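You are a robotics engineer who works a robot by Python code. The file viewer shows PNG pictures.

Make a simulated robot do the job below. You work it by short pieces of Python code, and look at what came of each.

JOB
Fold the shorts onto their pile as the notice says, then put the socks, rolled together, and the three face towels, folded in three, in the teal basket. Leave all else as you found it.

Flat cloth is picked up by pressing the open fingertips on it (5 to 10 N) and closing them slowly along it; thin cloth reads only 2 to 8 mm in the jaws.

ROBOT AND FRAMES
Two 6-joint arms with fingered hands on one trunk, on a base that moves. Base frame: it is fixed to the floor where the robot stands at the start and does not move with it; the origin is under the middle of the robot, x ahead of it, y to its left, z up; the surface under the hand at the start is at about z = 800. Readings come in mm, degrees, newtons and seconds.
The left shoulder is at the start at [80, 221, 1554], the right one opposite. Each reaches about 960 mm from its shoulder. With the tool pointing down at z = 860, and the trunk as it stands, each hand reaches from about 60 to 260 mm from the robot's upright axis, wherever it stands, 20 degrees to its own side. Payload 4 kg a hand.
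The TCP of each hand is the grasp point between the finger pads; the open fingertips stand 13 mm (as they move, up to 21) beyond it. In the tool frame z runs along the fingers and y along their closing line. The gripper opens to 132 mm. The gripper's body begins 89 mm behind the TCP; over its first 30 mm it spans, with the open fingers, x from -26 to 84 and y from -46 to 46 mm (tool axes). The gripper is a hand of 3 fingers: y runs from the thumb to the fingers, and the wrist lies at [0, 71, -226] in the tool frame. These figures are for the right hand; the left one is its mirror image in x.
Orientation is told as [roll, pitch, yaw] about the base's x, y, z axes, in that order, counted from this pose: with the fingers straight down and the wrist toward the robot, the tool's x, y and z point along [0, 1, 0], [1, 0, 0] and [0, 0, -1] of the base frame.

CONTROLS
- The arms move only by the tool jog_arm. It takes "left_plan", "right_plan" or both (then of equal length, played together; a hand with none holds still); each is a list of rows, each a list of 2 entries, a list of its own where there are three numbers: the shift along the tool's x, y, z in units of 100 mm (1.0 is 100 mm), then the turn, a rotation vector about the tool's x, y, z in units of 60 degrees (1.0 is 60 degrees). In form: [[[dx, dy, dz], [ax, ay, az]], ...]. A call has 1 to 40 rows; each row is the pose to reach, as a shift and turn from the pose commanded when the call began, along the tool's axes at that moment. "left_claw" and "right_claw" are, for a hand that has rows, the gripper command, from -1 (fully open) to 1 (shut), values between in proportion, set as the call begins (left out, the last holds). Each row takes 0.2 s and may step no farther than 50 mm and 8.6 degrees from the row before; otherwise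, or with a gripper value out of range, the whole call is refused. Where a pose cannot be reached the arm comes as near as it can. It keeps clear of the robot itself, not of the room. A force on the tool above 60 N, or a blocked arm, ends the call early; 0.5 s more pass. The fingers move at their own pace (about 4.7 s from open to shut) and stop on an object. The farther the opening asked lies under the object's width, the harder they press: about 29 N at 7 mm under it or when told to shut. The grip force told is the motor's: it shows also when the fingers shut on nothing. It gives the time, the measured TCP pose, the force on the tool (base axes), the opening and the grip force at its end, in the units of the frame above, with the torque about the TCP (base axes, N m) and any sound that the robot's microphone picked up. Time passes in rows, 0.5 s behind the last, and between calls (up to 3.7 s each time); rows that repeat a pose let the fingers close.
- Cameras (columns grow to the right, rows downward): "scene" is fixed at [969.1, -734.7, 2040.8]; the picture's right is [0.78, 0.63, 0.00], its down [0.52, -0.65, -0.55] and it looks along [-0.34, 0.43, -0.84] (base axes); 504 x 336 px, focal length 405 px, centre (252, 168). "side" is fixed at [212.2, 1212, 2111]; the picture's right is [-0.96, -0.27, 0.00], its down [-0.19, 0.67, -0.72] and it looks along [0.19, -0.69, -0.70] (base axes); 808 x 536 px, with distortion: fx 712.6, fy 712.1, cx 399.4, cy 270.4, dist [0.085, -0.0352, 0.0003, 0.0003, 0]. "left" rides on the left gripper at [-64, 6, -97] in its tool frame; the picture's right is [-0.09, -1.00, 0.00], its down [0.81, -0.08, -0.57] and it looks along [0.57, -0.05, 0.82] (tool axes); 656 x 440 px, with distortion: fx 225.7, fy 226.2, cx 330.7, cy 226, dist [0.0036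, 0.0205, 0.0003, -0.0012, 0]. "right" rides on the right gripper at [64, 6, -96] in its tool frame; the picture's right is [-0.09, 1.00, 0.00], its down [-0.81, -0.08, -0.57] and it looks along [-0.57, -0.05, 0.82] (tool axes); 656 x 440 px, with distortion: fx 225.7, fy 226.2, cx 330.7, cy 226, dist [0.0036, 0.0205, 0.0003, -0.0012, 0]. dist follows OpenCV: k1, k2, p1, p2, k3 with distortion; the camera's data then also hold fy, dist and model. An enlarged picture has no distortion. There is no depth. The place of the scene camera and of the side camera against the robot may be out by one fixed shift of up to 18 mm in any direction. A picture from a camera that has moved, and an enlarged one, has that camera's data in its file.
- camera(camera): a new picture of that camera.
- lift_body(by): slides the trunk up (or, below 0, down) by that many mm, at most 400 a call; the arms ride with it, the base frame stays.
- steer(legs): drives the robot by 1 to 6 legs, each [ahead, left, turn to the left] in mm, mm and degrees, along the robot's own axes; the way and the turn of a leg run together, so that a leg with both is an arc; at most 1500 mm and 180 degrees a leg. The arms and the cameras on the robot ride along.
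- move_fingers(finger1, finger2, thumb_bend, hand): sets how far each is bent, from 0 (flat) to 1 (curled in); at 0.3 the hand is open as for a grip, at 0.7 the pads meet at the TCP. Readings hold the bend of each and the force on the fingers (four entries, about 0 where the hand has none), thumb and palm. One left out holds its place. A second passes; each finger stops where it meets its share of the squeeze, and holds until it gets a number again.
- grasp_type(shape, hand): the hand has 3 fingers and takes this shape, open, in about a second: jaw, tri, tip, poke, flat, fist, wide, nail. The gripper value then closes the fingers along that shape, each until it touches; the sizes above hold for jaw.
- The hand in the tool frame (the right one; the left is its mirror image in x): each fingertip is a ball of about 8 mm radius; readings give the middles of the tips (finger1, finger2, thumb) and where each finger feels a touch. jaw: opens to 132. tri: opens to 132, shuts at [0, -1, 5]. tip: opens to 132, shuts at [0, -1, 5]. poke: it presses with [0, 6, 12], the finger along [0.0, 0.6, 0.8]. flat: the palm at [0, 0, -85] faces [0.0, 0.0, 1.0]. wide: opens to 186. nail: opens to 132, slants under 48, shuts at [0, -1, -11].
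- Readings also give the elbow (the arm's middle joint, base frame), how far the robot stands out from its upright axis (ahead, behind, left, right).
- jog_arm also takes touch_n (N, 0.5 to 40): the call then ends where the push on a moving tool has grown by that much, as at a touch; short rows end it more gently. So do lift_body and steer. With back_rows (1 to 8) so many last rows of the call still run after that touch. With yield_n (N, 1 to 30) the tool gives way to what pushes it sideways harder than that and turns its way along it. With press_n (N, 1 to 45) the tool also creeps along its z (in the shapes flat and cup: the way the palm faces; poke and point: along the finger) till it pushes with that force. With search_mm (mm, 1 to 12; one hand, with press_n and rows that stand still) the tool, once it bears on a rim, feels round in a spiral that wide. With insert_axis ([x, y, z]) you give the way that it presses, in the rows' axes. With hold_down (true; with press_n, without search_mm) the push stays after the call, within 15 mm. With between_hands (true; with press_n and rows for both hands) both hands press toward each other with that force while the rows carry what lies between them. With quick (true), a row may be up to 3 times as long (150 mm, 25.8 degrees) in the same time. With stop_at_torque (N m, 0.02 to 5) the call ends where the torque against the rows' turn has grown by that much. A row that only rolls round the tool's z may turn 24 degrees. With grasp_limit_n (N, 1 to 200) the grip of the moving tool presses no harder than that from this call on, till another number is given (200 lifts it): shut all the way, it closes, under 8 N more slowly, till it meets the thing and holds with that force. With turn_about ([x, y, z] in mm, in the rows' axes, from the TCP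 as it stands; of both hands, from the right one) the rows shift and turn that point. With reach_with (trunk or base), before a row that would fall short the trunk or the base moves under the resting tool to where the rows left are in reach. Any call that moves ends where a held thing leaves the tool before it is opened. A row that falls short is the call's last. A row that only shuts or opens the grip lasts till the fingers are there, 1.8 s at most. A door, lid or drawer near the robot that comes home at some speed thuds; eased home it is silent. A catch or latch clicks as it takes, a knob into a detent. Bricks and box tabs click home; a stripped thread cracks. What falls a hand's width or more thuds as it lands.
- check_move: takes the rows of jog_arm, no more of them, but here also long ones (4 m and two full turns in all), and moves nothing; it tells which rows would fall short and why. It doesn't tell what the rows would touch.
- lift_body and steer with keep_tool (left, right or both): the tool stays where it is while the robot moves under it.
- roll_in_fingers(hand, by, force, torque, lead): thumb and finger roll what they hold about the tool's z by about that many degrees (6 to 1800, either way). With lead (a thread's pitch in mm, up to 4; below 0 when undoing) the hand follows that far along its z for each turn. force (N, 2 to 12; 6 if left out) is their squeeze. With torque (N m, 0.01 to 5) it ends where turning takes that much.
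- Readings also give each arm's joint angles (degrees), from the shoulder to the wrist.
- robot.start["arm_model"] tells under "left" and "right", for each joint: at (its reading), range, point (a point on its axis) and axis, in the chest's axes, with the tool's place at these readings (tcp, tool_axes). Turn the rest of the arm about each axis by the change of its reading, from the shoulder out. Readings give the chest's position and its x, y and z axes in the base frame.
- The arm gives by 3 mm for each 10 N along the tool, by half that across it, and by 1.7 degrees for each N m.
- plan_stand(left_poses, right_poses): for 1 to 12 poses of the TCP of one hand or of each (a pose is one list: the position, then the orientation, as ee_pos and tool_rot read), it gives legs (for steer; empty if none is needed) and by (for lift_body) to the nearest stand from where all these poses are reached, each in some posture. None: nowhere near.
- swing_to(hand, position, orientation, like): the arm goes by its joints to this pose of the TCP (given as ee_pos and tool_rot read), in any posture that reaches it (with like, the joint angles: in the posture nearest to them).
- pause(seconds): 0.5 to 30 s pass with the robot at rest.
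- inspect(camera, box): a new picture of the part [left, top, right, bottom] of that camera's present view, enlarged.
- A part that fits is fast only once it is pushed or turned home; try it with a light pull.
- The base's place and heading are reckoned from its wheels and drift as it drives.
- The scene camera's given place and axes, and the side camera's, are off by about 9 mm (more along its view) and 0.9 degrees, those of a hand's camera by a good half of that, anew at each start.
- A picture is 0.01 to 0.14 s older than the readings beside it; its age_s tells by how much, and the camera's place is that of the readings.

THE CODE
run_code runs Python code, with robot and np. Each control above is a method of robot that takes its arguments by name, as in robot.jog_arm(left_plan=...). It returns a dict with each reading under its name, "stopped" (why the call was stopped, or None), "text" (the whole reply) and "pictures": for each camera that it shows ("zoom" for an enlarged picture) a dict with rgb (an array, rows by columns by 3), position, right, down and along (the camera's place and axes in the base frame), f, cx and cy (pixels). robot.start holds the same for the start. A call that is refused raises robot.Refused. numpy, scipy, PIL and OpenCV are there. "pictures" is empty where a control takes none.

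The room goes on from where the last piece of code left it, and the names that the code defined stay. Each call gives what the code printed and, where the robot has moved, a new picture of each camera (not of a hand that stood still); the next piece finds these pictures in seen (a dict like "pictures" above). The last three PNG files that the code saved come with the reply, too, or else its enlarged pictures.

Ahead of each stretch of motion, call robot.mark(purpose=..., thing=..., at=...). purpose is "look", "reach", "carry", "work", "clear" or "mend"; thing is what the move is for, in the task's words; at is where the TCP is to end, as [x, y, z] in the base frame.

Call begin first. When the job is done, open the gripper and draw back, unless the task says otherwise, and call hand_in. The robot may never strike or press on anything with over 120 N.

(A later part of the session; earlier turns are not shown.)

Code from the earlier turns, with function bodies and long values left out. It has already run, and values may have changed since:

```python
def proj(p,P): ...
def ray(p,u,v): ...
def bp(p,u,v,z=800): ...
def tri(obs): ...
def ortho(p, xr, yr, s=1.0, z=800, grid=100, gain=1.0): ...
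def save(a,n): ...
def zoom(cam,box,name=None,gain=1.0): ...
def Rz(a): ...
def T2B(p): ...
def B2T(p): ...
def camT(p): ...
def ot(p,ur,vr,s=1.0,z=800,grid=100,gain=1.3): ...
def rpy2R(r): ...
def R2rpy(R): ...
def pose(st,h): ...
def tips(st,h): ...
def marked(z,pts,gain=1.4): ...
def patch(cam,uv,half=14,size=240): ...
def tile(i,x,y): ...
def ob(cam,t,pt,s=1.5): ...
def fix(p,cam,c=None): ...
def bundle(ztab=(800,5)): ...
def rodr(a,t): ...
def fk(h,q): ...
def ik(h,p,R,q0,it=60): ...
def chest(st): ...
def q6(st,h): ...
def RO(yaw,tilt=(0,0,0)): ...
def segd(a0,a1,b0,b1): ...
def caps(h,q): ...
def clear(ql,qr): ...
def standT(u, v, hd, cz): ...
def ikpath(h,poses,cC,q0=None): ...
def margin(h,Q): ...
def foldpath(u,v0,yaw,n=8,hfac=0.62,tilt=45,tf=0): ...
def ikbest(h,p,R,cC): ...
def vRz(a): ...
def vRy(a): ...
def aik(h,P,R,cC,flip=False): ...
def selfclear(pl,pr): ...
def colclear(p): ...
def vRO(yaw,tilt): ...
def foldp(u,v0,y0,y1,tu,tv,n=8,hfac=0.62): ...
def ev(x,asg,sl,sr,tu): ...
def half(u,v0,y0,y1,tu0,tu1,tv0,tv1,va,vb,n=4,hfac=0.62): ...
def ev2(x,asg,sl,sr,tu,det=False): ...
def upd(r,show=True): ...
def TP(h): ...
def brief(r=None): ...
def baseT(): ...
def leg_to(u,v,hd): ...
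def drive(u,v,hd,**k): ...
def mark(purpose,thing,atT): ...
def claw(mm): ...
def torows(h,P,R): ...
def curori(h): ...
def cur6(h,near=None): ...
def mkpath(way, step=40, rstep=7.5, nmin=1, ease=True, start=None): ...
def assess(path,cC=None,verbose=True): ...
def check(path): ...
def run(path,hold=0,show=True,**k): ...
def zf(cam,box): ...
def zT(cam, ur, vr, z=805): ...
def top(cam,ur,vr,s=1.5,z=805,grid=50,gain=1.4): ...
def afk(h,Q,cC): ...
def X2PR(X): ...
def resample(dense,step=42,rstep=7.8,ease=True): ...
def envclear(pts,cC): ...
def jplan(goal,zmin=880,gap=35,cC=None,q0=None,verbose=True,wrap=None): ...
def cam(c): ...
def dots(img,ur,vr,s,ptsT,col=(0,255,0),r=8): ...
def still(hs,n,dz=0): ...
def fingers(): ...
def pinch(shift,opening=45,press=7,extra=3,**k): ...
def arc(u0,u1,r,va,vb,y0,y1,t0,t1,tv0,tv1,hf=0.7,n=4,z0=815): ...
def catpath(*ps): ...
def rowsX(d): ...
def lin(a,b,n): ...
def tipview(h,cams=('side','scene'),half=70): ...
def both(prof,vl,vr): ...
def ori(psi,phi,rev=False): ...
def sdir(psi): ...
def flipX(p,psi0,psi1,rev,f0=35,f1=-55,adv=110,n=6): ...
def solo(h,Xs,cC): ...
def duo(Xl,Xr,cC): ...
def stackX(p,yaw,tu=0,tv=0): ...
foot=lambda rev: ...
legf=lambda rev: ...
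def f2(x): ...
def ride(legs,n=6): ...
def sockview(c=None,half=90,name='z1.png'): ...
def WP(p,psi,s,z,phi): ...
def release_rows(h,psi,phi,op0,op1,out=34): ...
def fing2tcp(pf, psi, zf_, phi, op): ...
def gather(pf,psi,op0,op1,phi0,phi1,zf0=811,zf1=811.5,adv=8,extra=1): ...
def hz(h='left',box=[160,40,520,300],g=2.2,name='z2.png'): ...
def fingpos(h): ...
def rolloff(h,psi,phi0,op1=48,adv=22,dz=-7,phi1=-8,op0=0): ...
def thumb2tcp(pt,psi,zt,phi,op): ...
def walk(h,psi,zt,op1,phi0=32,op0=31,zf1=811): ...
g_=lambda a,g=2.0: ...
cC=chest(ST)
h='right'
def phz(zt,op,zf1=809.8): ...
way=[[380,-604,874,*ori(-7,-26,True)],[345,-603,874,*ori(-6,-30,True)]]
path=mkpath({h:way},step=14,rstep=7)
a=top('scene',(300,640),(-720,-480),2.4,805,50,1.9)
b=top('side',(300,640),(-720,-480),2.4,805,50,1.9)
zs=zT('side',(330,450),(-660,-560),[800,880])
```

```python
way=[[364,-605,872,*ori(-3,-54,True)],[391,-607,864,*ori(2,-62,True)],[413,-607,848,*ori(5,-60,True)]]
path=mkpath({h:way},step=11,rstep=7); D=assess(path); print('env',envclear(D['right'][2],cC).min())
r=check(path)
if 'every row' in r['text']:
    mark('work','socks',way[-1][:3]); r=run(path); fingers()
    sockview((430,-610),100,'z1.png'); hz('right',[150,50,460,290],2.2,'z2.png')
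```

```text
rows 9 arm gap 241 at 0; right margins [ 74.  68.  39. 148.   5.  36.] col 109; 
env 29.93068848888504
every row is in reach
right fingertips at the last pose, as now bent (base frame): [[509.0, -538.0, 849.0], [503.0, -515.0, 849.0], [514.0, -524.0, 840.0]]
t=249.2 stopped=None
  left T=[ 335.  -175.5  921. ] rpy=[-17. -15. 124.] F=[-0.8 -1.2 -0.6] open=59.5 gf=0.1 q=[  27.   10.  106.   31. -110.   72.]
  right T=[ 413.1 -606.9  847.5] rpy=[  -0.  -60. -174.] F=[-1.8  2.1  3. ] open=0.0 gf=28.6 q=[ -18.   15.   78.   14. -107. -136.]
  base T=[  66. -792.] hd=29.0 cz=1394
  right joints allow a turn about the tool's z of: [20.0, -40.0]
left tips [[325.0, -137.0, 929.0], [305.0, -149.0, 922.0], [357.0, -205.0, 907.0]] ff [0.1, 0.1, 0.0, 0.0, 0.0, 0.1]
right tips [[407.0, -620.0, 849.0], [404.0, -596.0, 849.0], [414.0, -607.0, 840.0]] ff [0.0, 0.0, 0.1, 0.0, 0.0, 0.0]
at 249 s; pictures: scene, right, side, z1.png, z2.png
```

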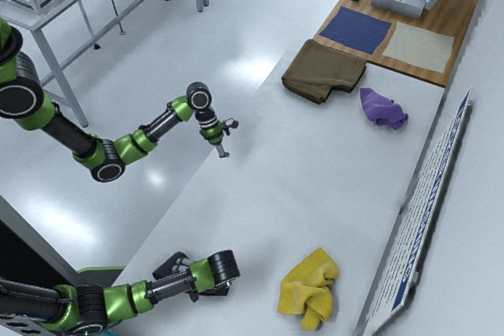

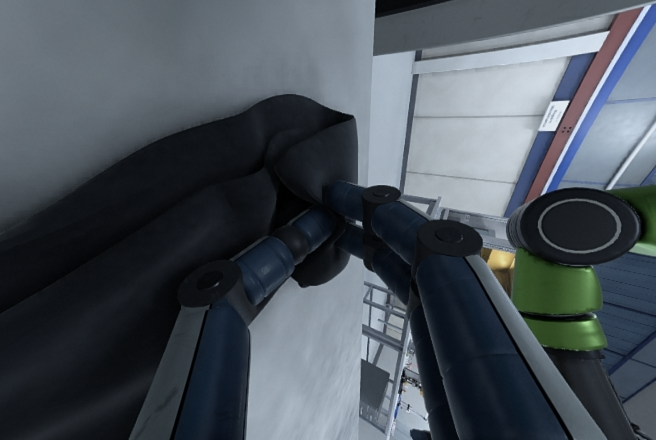

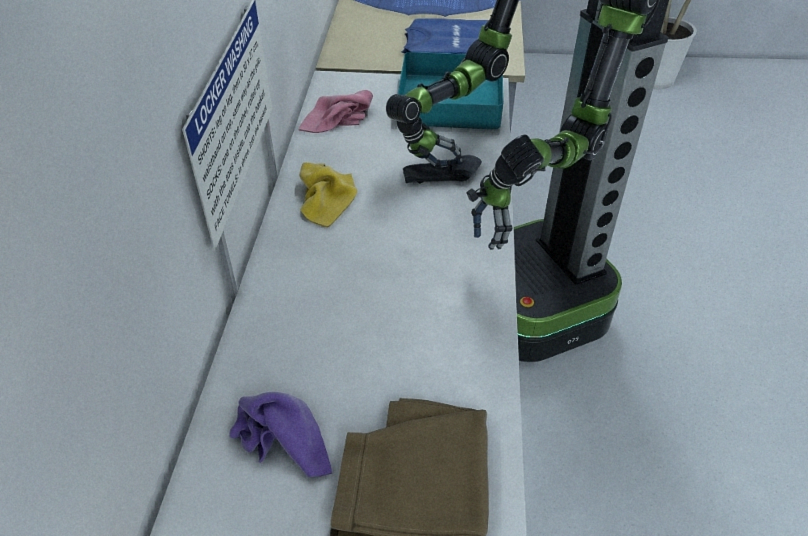

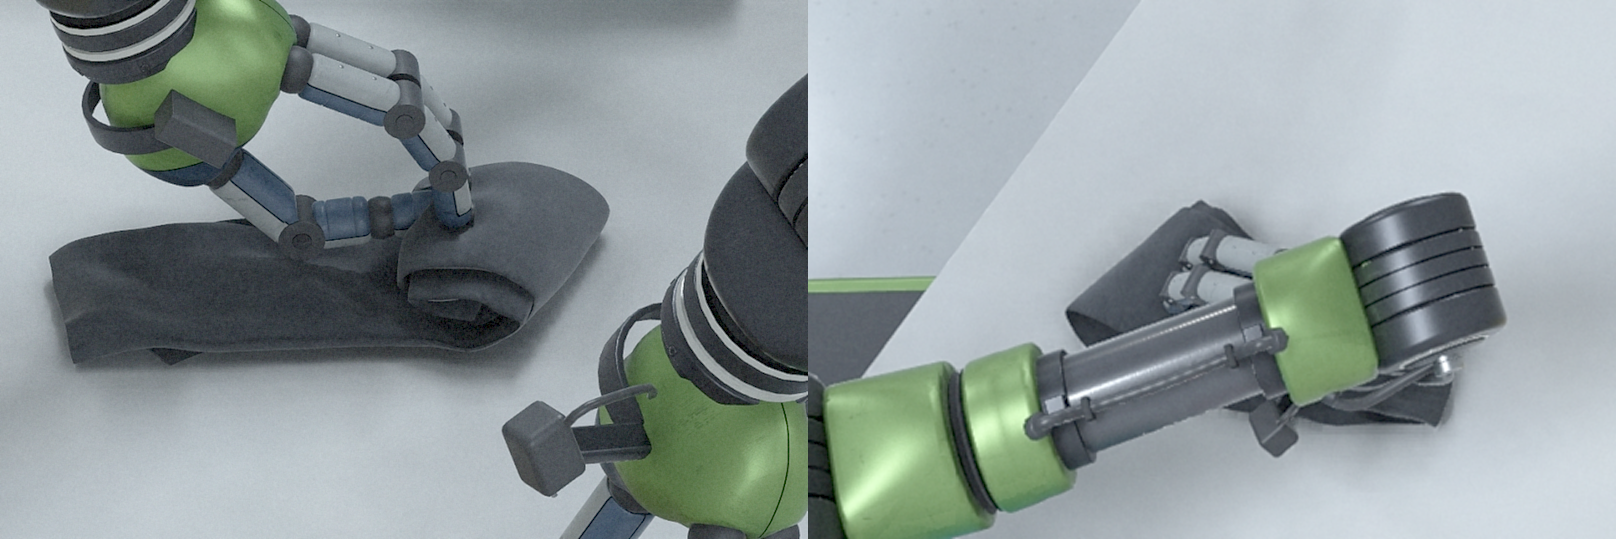

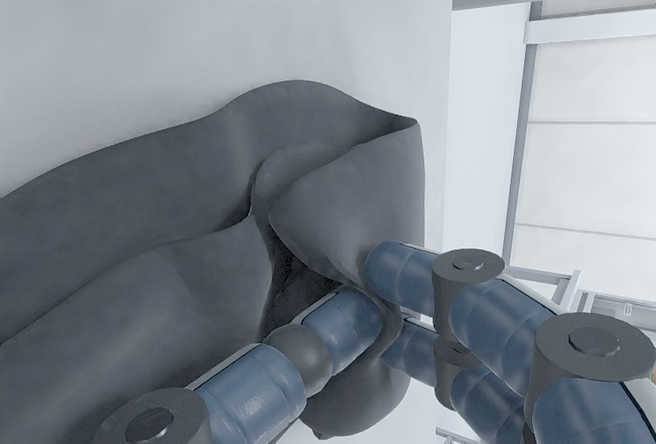

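```python
zs=zT('side',(350,450),(-630,-560),[800,850]); save((255*np.clip(zs['rgb']/140.,0,1)**(1/1.8)).astype(np.uint8),'z1.png')
zr=zf('right',[230,110,350,280]); save((255*np.clip(zr['rgb']/110.,0,1)**(1/2.0)).astype(np.uint8),'z2.png')
zl=cam('left'); q=proj(zl,T2B([[400,-580,820]])); print(q)
a=top('scene',(300,640),(-720,-480),2.4,815,50,1.9); b=top('side',(300,640),(-720,-480),2.4,815,50,1.9)
save(np.hstack([a,b]),'z3.png')
```

```text
[[  nan 569.4]]
at 249 s; pictures: z1.png, z2.png, z3.png
```

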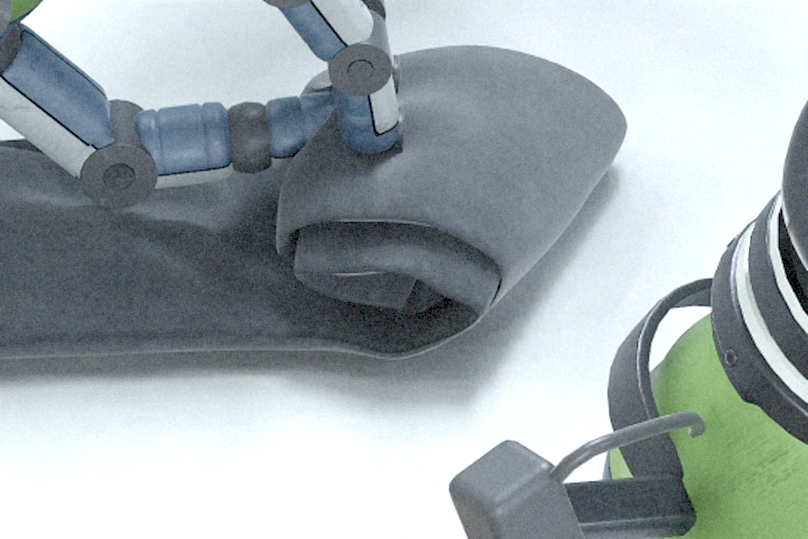

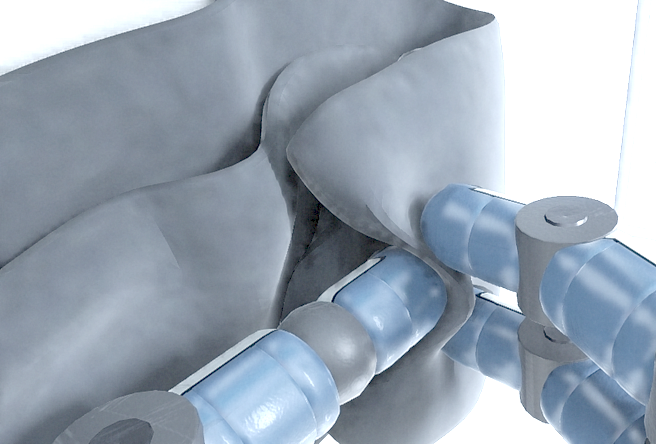

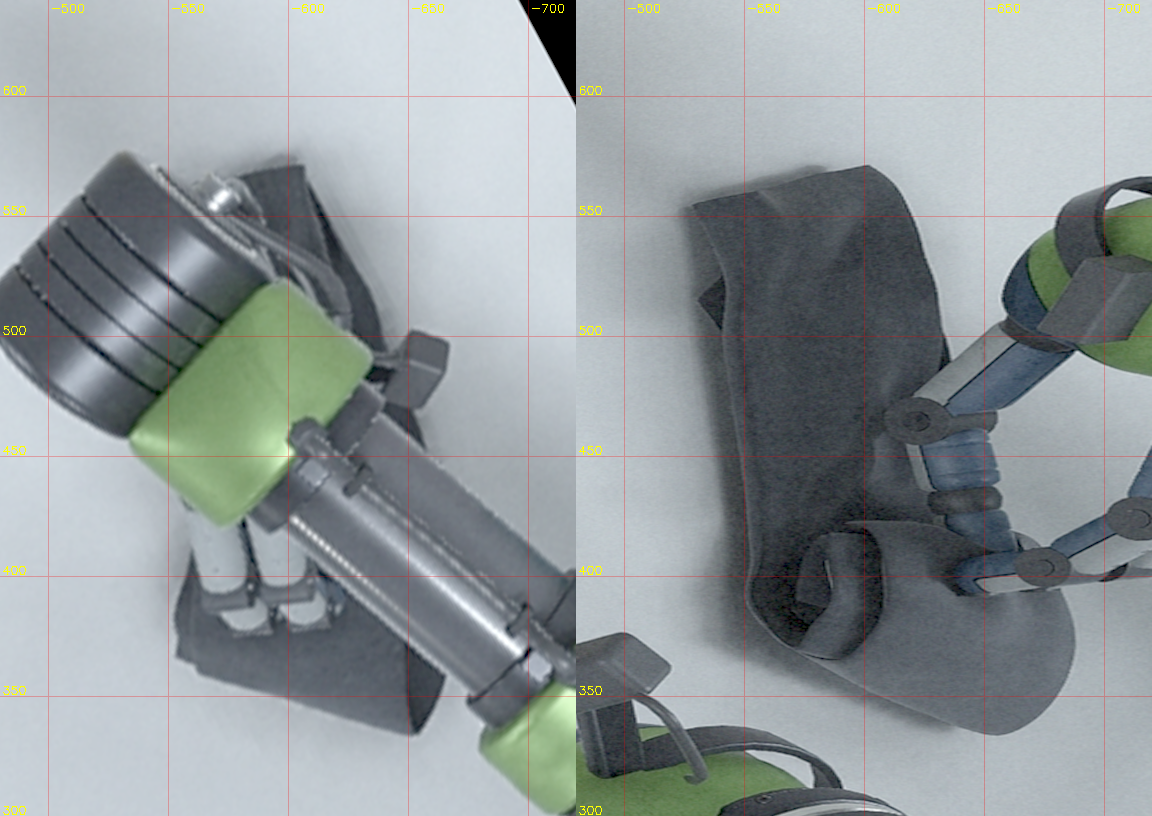

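```python
psi=5; f0=fingpos(h); print(f0)
X=[fing2tcp(f0[:2]+0.8*(i+1)*sdir(psi),psi,f0[2]-0.3*i,ph,op) for i,(ph,op) in enumerate(zip(np.linspace(-60,-30,7)[1:],np.linspace(0,32,7)[1:]))]
X+=[fing2tcp(f0[:2]+s*sdir(psi),psi,z,ph,32) for s,z,ph in [(6,844,-22),(7,840,-14),(8,836,-6),(8,832,2),(8,828,9),(8,825,14)]]
path=rowsX({h:np.array(X)}); assess(path)
mark('work','socks',X[-1][:3]); r=run(path,hold=1,right_claw=claw(32)); fingers()
sockview((430,-610),100,'z1.png'); hz('right',[150,50,560,330],2.2,'z2.png')
a=top('scene',(300,640),(-720,-480),2.4,815,50,1.9); b=top('side',(300,640),(-720,-480),2.4,815,50,1.9)
save(np.hstack([a,b]),'z3.png')
```

```text
[ 405.2 -608.4  849.1]
rows 12 arm gap 141 at 11; right margins [ 58.  59.  40. 112.  10.  37.] col 96; 
t=252.2 stopped=None
  left T=[ 335.  -175.6  921.1] rpy=[-17. -15. 124.] F=[-0.8 -1.3 -0.8] open=59.5 gf=0.0 q=[  27.   10.  106.   31. -110.   72.]
  right T=[ 434.9 -605.7  837.7] rpy=[  -0.   14. -175.] F=[-0.  -0.2  2.4] open=32.0 gf=0.1 q=[ -50.   -7.  107.  -52.  -83. -107.]
  base T=[  66. -792.] hd=29.0 cz=1394
  right joints allow a turn about the tool's z of: [50.0, -50.0]
left tips [[325.0, -137.0, 930.0], [305.0, -149.0, 922.0], [357.0, -205.0, 907.0]] ff [0.1, 0.0, 0.0, 0.0, 0.0, 0.1]
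right tips [[414.0, -620.0, 827.0], [412.0, -595.0, 827.0], [460.0, -604.0, 840.0]] ff [0.0, 0.0, 0.0, 0.1, 0.1, 0.0]
at 253 s; pictures: scene, right, side, z1.png, z2.png, z3.png
```

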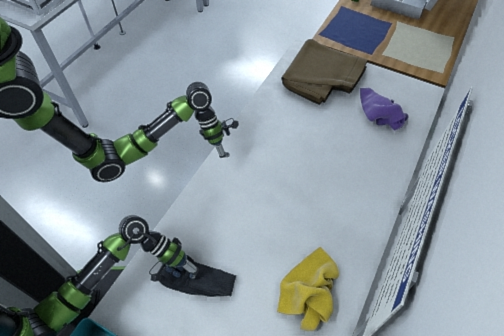

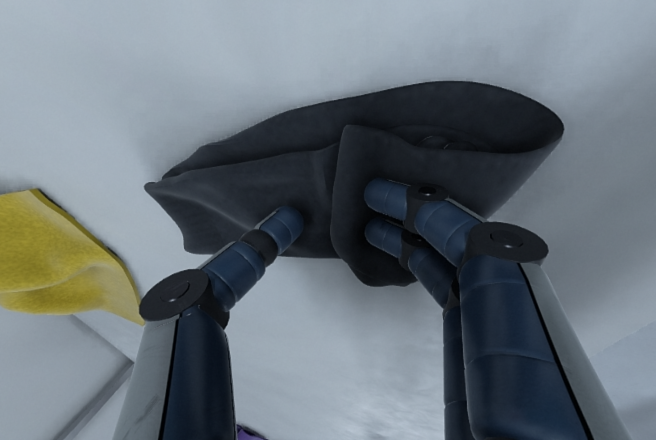

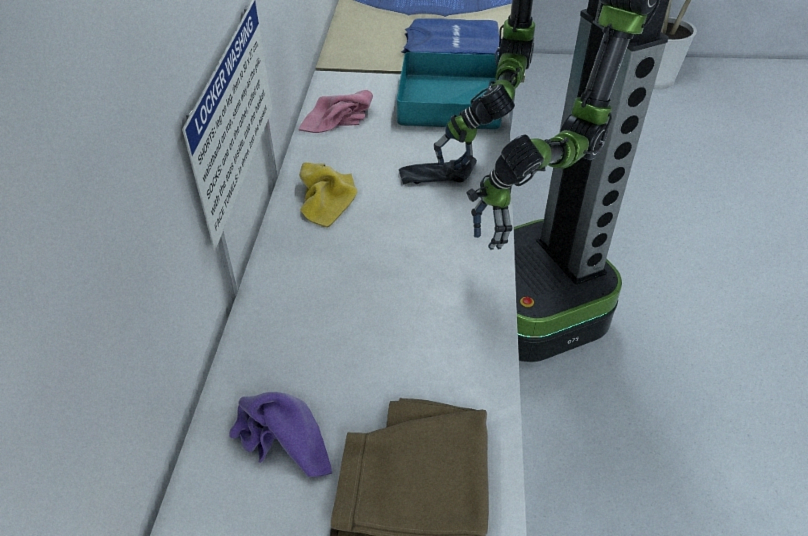

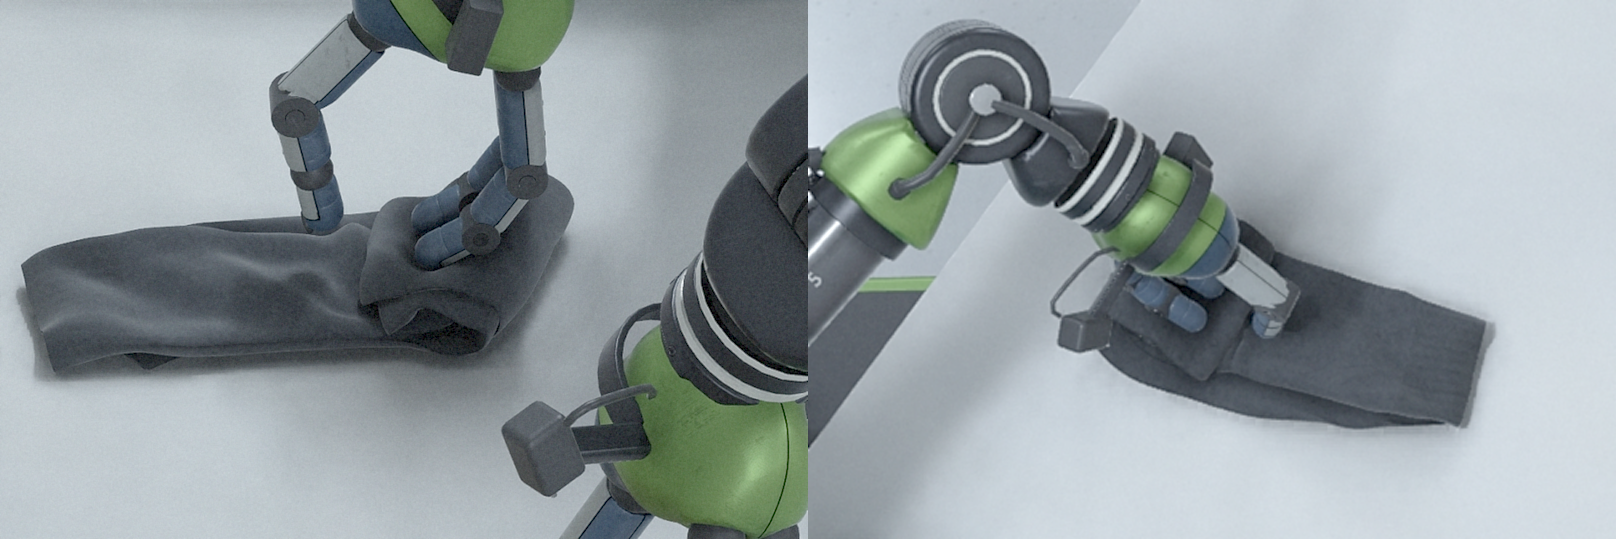

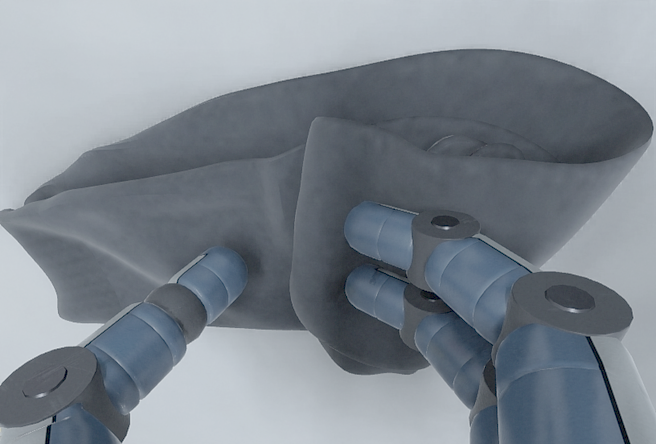

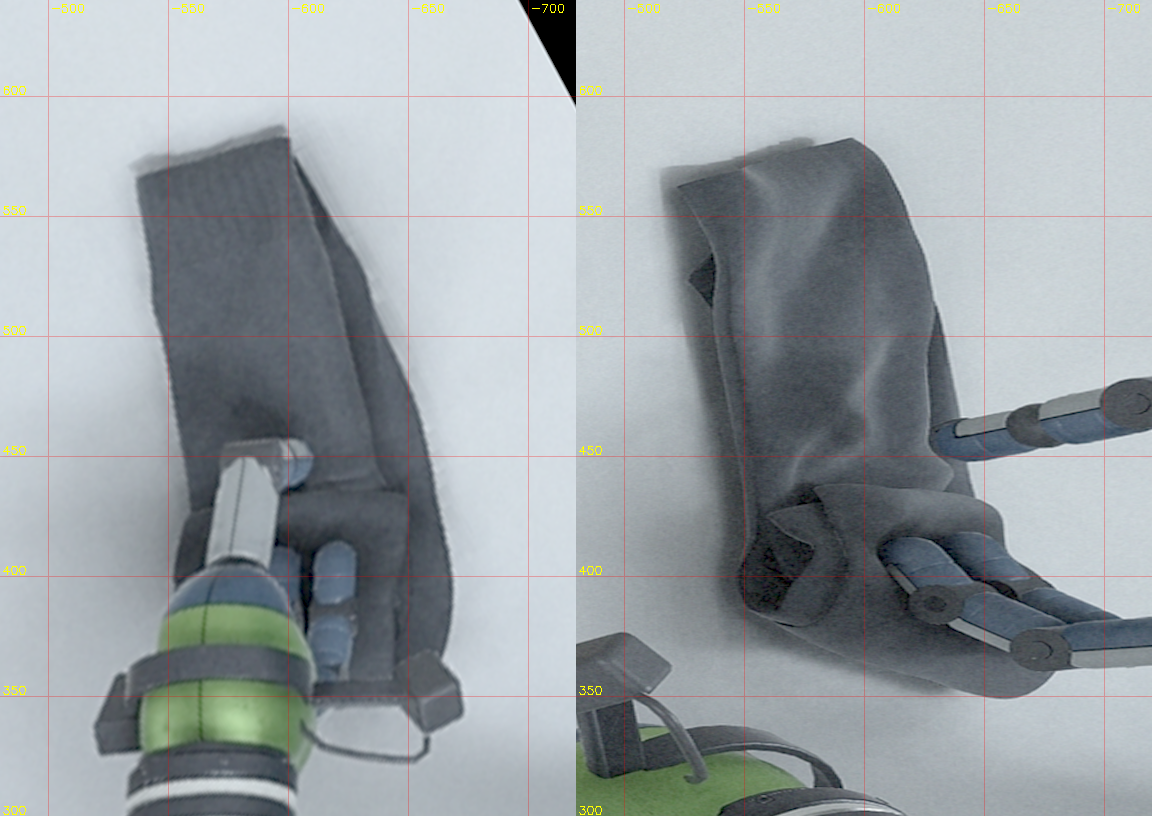

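```python
psi=-7; pt=np.array([397.,-610.]); op=44
g=thumb2tcp(pt,psi,823,phz(823,op,810.3),op); c=cur6(h,180)
w1=c.copy(); w1[2]+=24; w1[0]-=2
w2=np.array(g); w2[2]+=47; w2[0]+=22; w2[1]+=0; w2[3]=178
w3=np.array(g); w3[2]+=25; w3[0]-=2
path=mkpath({h:[w1,w2,w3,g]},step=18,rstep=7); assess(path); print(np.round(g,1))
r=check(path)
if 'every row' in r['text']:
    mark('reach','socks',g[:3]); r=run(path,right_claw=claw(op)); fingers()
    sockview((430,-610),100,'z1.png'); hz('right',[150,50,460,330],2.2,'z2.png')
```

```text
rows 9 arm gap 75 at 7; right margins [ 47.  59.  36. 110.  13.  61.] col 95; 
[ 366.6 -606.3  820.5  173.    -1.5  -12. ]
every row is in reach
right fingertips at the last pose, as now bent (base frame): [[445.0, -545.0, 809.0], [444.0, -521.0, 809.0], [492.0, -531.0, 821.0]]
t=254.9 stopped=None
  left T=[ 334.9 -175.6  921.2] rpy=[-17. -15. 124.] F=[-0.7 -1.3 -0.8] open=59.5 gf=0.0 q=[  27.   10.  106.   31. -110.   72.]
  right T=[ 366.2 -606.1  820.7] rpy=[  0.  12. 173.] F=[-0.9 -1.4  4.1] open=44.5 gf=0.1 q=[ -60.   -4.  102.  -53. -100.  -92.]
  base T=[  66. -792.] hd=29.0 cz=1394
  right joints allow a turn about the tool's z of: [20.0, -70.0]
left tips [[325.0, -137.0, 930.0], [305.0, -149.0, 922.0], [356.0, -205.0, 907.0]] ff [0.1, 0.1, 0.0, 0.1, 0.0, 0.0]
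right tips [[335.0, -614.0, 810.0], [340.0, -591.0, 809.0], [397.0, -611.0, 823.0]] ff [1.0, 0.0, 0.0, 0.1, 0.1, 0.0]
at 255 s; pictures: scene, right, side, z1.png, z2.png
```

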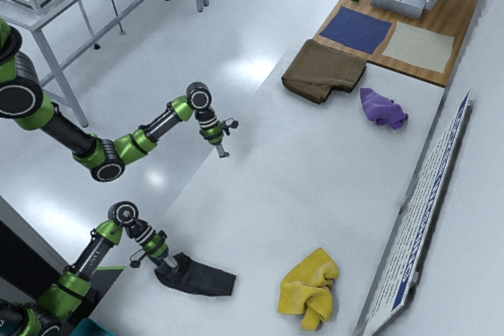

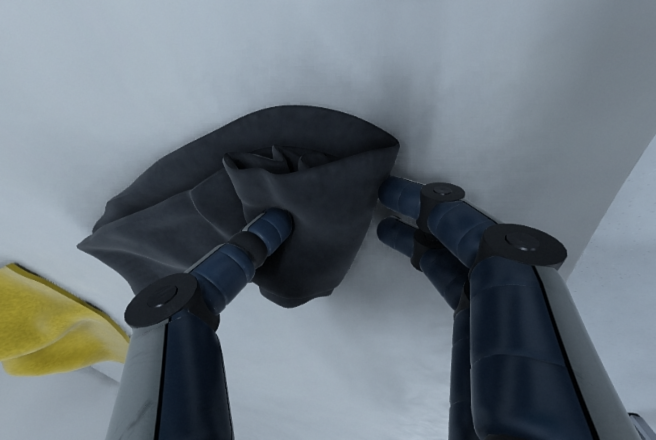

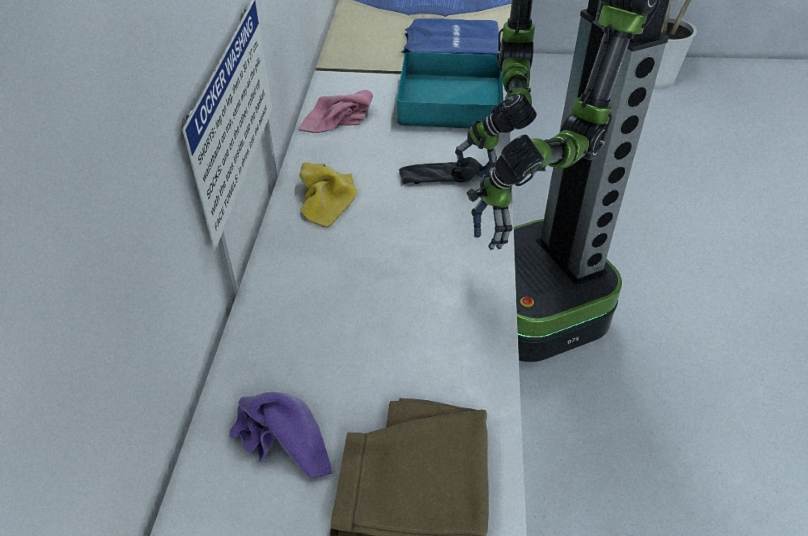

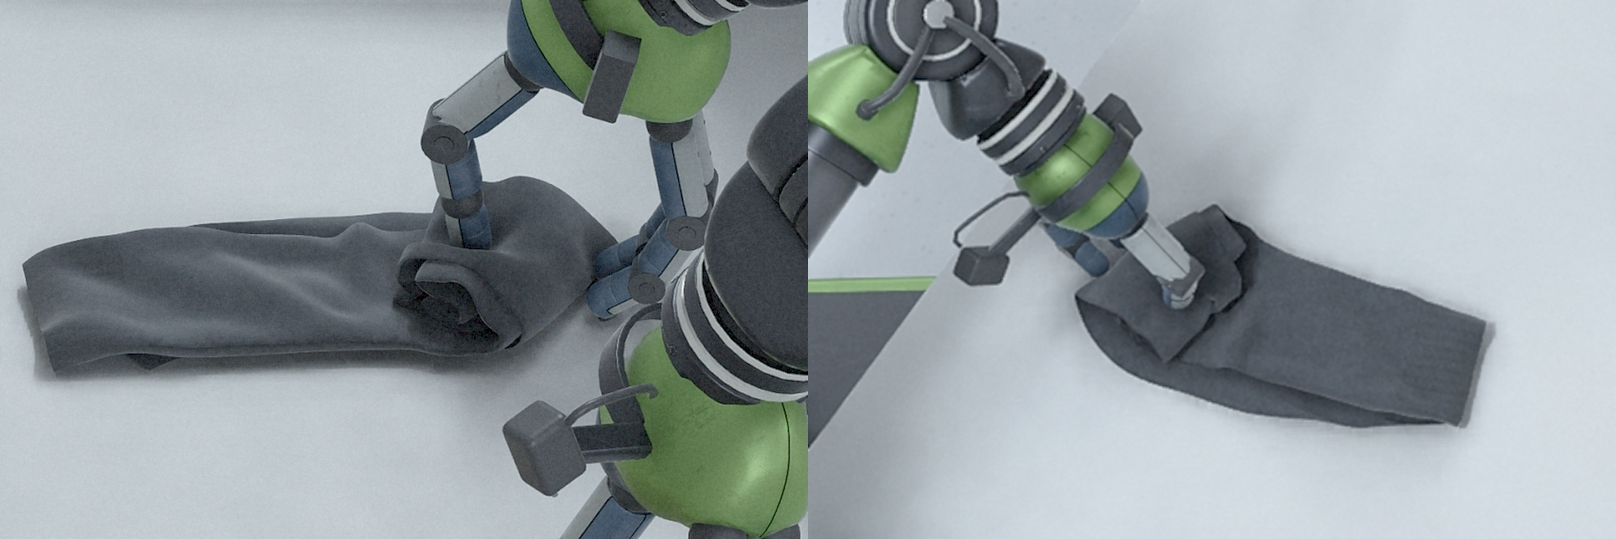

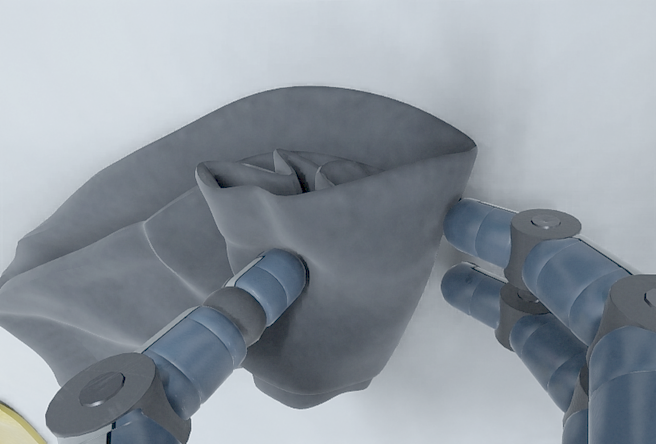

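```python
ops=[39,33.5,28,22.5,17,12,8,5,4]; X=[thumb2tcp(pt,psi,823.5,min(35,phz(823.5,o,810.4)),o) for o in ops]
path=rowsX({h:np.array(X)}); assess(path)
mark('reach','socks',X[-1][:3]); r=run(path,hold=2,right_claw=1); fingers()
sockview((430,-610),100,'z1.png'); hz('right',[150,50,460,330],2.2,'z2.png')
```

```text
rows 9 arm gap 48 at 7; right margins [39. 62. 46. 90. 13. 80.] col 92; 
t=257.9 stopped=None
  left T=[ 334.9 -175.4  921. ] rpy=[-17. -15. 124.] F=[-0.8 -1.2 -0.7] open=59.5 gf=0.0 q=[  27.   10.  106.   31. -110.   72.]
  right T=[ 386.6 -608.6  819.4] rpy=[ -0.  35. 173.] F=[-0.  -0.7  0. ] open=6.2 gf=29.0 q=[ -68.   -2.   90.  -74. -103.  -84.]
  base T=[  66. -792.] hd=29.0 cz=1394
  right joints allow a turn about the tool's z of: [20.0, -80.0]
left tips [[325.0, -137.0, 929.0], [305.0, -149.0, 922.0], [356.0, -205.0, 907.0]] ff [0.1, 0.1, 0.0, 0.0, 0.1, 0.0]
right tips [[385.0, -620.0, 814.0], [388.0, -597.0, 813.0], [404.0, -611.0, 827.0]] ff [0.0, 0.0, 0.0, 0.0, 0.0, 0.0]
at 259 s; pictures: scene, right, side, z1.png, z2.png
```

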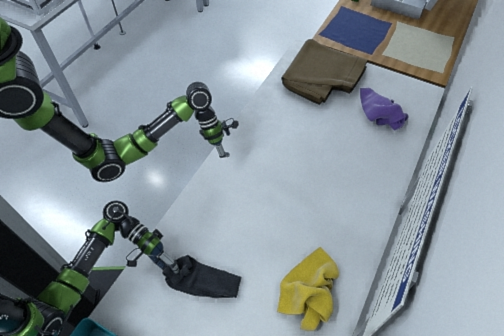

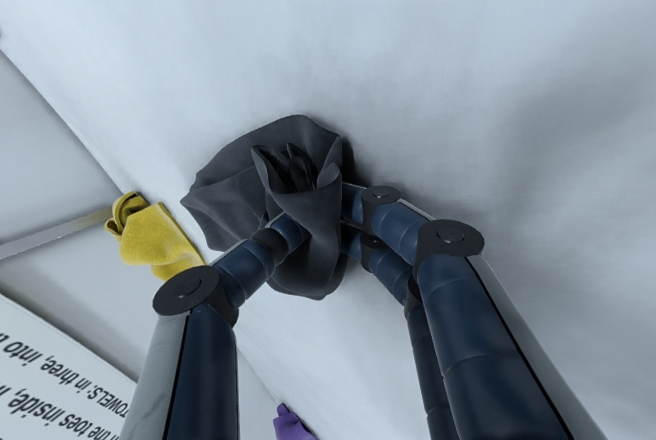

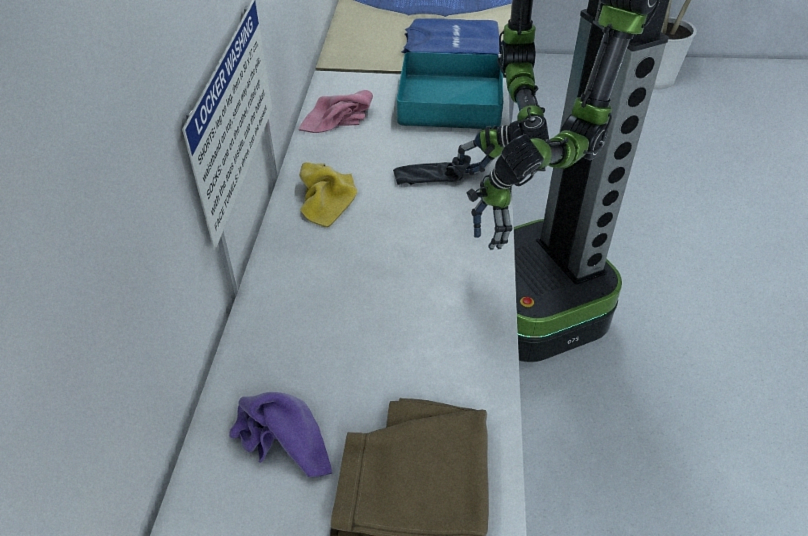

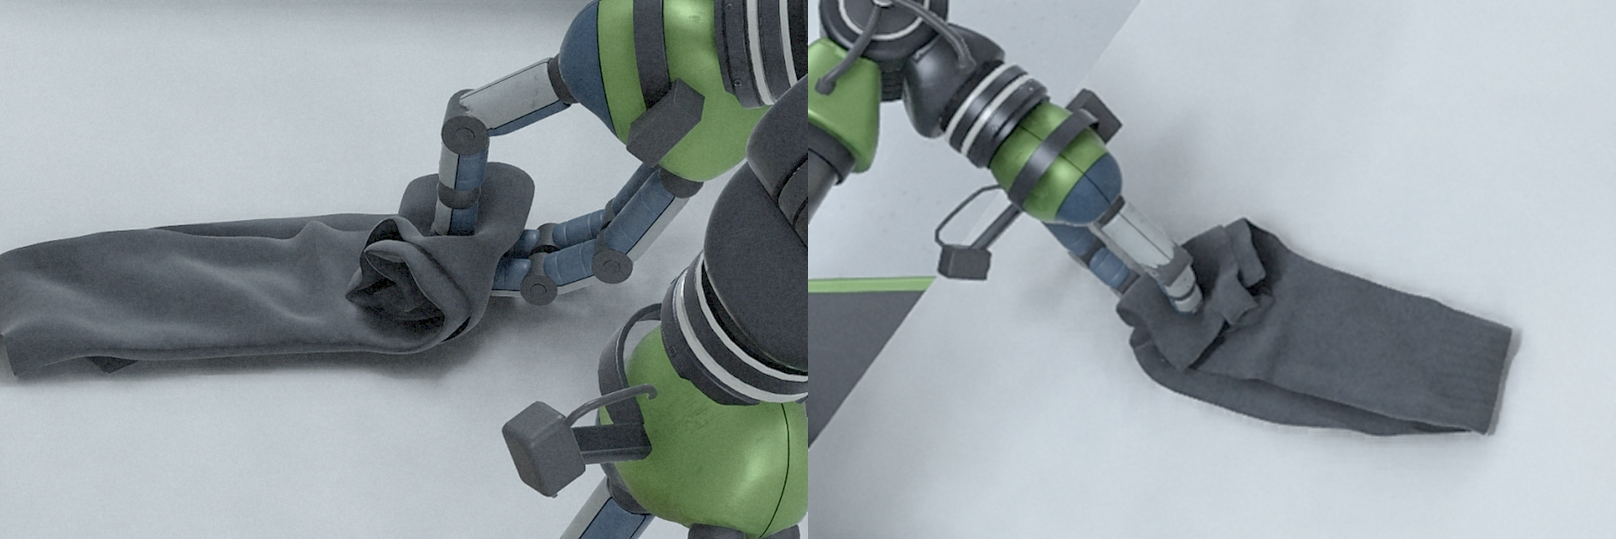

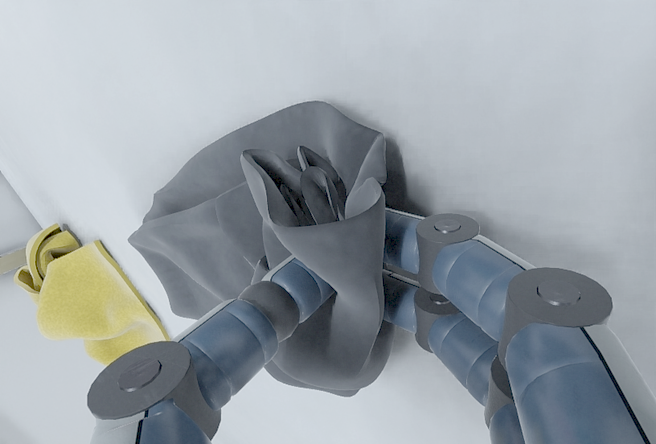

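```python
way=[[387,-608,843,*ori(-4,16,True)],[398,-607,858,*ori(1,-15,True)],[420,-603,858,*ori(6,-47,True)],[446,-599,848,*ori(9,-65,True)]]
path=mkpath({h:way},step=12,rstep=7.5); D=assess(path); print('env',envclear(D['right'][2],cC).min())
r=check(path)
if 'every row' in r['text']:
    mark('work','socks',way[-1][:3]); r=run(path); fingers()
    sockview((470,-600),100,'z1.png'); hz('right',[150,50,460,330],2.2,'z2.png')
    zs=zT('side',(390,500),(-620,-550),[800,860]); save((255*np.clip(zs['rgb']/140.,0,1)**(1/1.8)).astype(np.uint8),'z3.png')
```

```text
rows 16 arm gap 52 at 0; right margins [41. 61. 32. 94.  9. 29.] col 94; 
env 8.335888275199409
every row is in reach
right fingertips at the last pose, as now bent (base frame): [[542.0, -525.0, 849.0], [535.0, -502.0, 848.0], [548.0, -510.0, 829.0]]
t=262.9 stopped=None
  left T=[ 334.9 -175.6  921.1] rpy=[-17. -15. 124.] F=[-1.  -1.  -0.8] open=59.5 gf=0.2 q=[  27.   10.  106.   31. -110.   72.]
  right T=[ 445.7 -598.9  847.8] rpy=[  -0.  -65. -171.] F=[-1.3  1.8  2.7] open=5.7 gf=28.4 q=[ -16.   24.   63.   15. -106. -142.]
  base T=[  66. -792.] hd=29.0 cz=1394
  right joints allow a turn about the tool's z of: [30.0, -30.0]
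left tips [[325.0, -137.0, 930.0], [305.0, -149.0, 922.0], [356.0, -205.0, 907.0]] ff [0.0, 0.0, 0.0, 0.1, 0.0, 0.0]
right tips [[440.0, -612.0, 851.0], [435.0, -589.0, 850.0], [450.0, -598.0, 833.0]] ff [0.1, 0.1, 0.0, 0.0, 0.1, 0.0]
at 264 s; pictures: scene, right, side, z1.png, z2.png, z3.png
```

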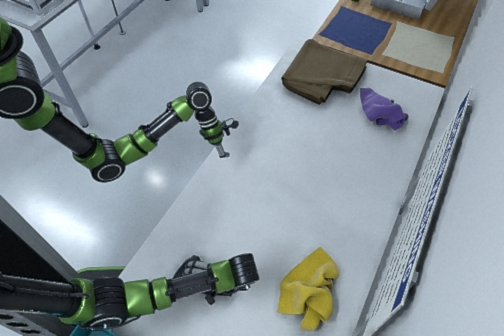

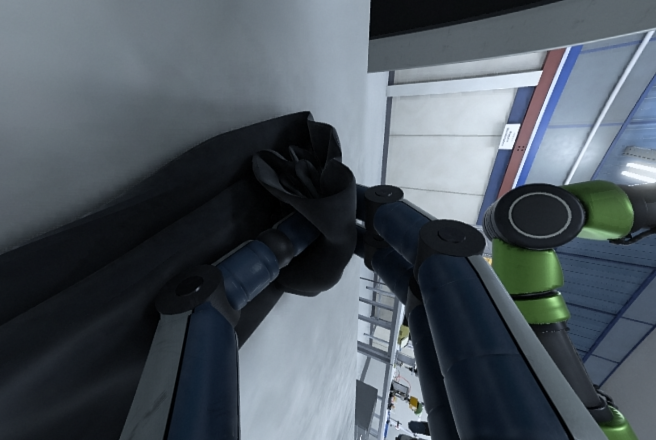

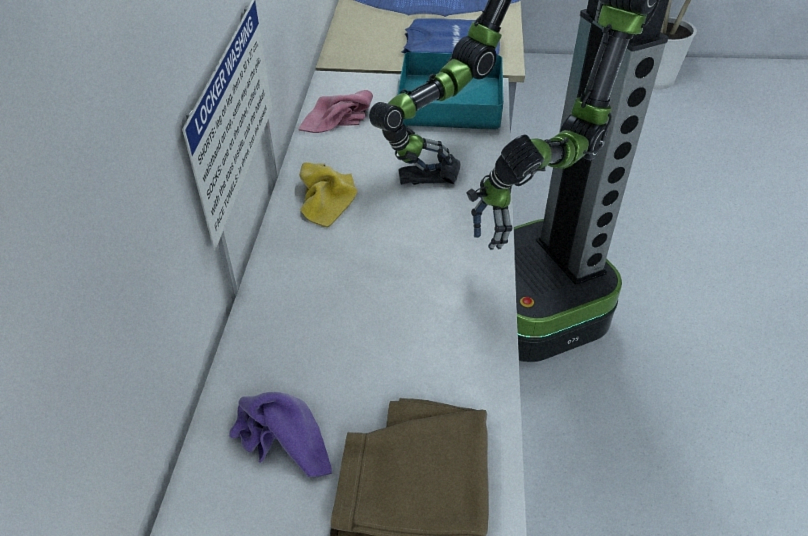

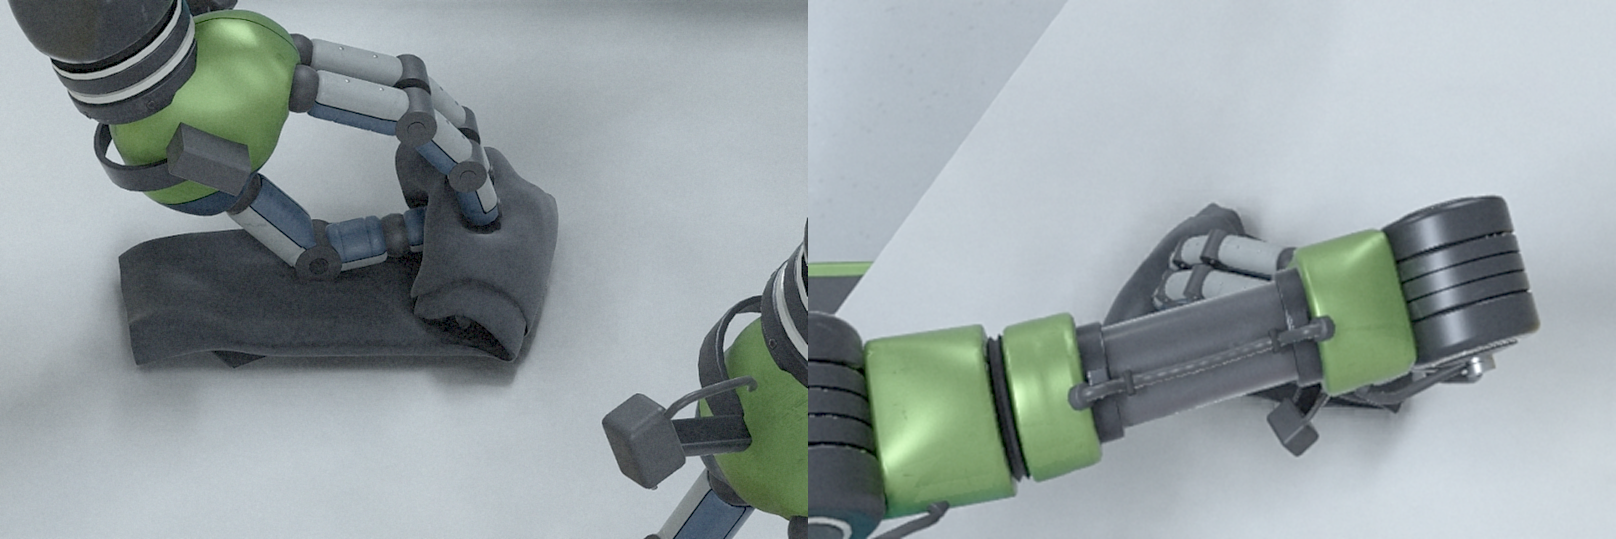

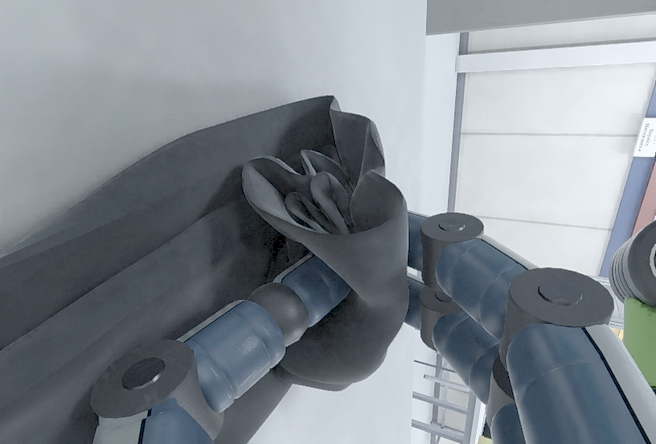

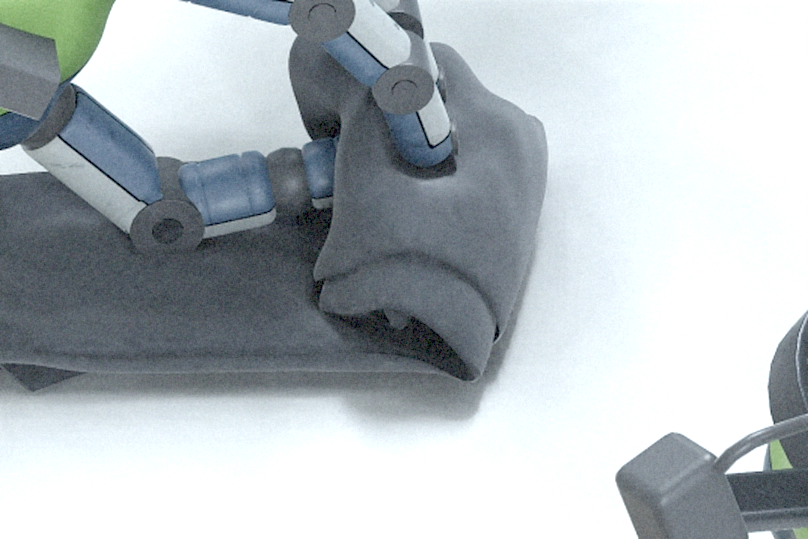

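```python
psi=9; f0=fingpos(h); print(f0)
X=[fing2tcp(f0[:2]+1.3*(i+1)*sdir(psi),psi,f0[2]+0.5-0.2*i,ph,op) for i,(ph,op) in enumerate(zip(np.linspace(-65,-30,7)[1:],[10,15.5,21,26.5,32,34]))]
X+=[fing2tcp(f0[:2]+s*sdir(psi),psi,z,ph,34) for s,z,ph in [(9,846,-22),(10,842,-14),(10,838,-6),(10,834,2),(10,831,9),(10,829,14)]]
path=rowsX({h:np.array(X)}); D=assess(path)
mark('work','socks',X[-1][:3]); r=run(path,hold=1,right_claw=claw(34)); fingers()
sockview((480,-600),100,'z1.png'); hz('right',[150,50,560,330],2.2,'z2.png')
a=top('scene',(340,640),(-700,-480),2.6,815,50,1.9); b=top('side',(340,640),(-700,-480),2.6,815,50,1.9)
save(np.hstack([a,b]),'z3.png')
```

```text
[ 437.5 -600.2  850.4]
rows 12 arm gap 171 at 11; right margins [ 63.  61.  40. 115.  11.  30.] col 97; 
t=266.6 stopped=None
  left T=[ 335.1 -175.4  921. ] rpy=[-17. -15. 124.] F=[-0.7 -1.3 -0.6] open=59.5 gf=0.0 q=[  27.   10.  106.   31. -110.   72.]
  right T=[ 469.8 -595.1  840.7] rpy=[  -0.   14. -171.] F=[-0.1 -0.4  1.4] open=33.5 gf=0.0 q=[ -44.   -5.  106.  -48.  -76. -115.]
  base T=[  66. -792.] hd=29.0 cz=1394
  right joints allow a turn about the tool's z of: [60.0, -40.0]
left tips [[325.0, -137.0, 929.0], [305.0, -149.0, 922.0], [357.0, -205.0, 907.0]] ff [0.1, 0.0, 0.0, 0.0, 0.0, 0.0]
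right tips [[450.0, -611.0, 830.0], [445.0, -586.0, 829.0], [495.0, -591.0, 842.0]] ff [0.0, 0.1, 0.1, 0.1, 0.1, 0.1]
at 267 s; pictures: scene, right, side, z1.png, z2.png, z3.png
```

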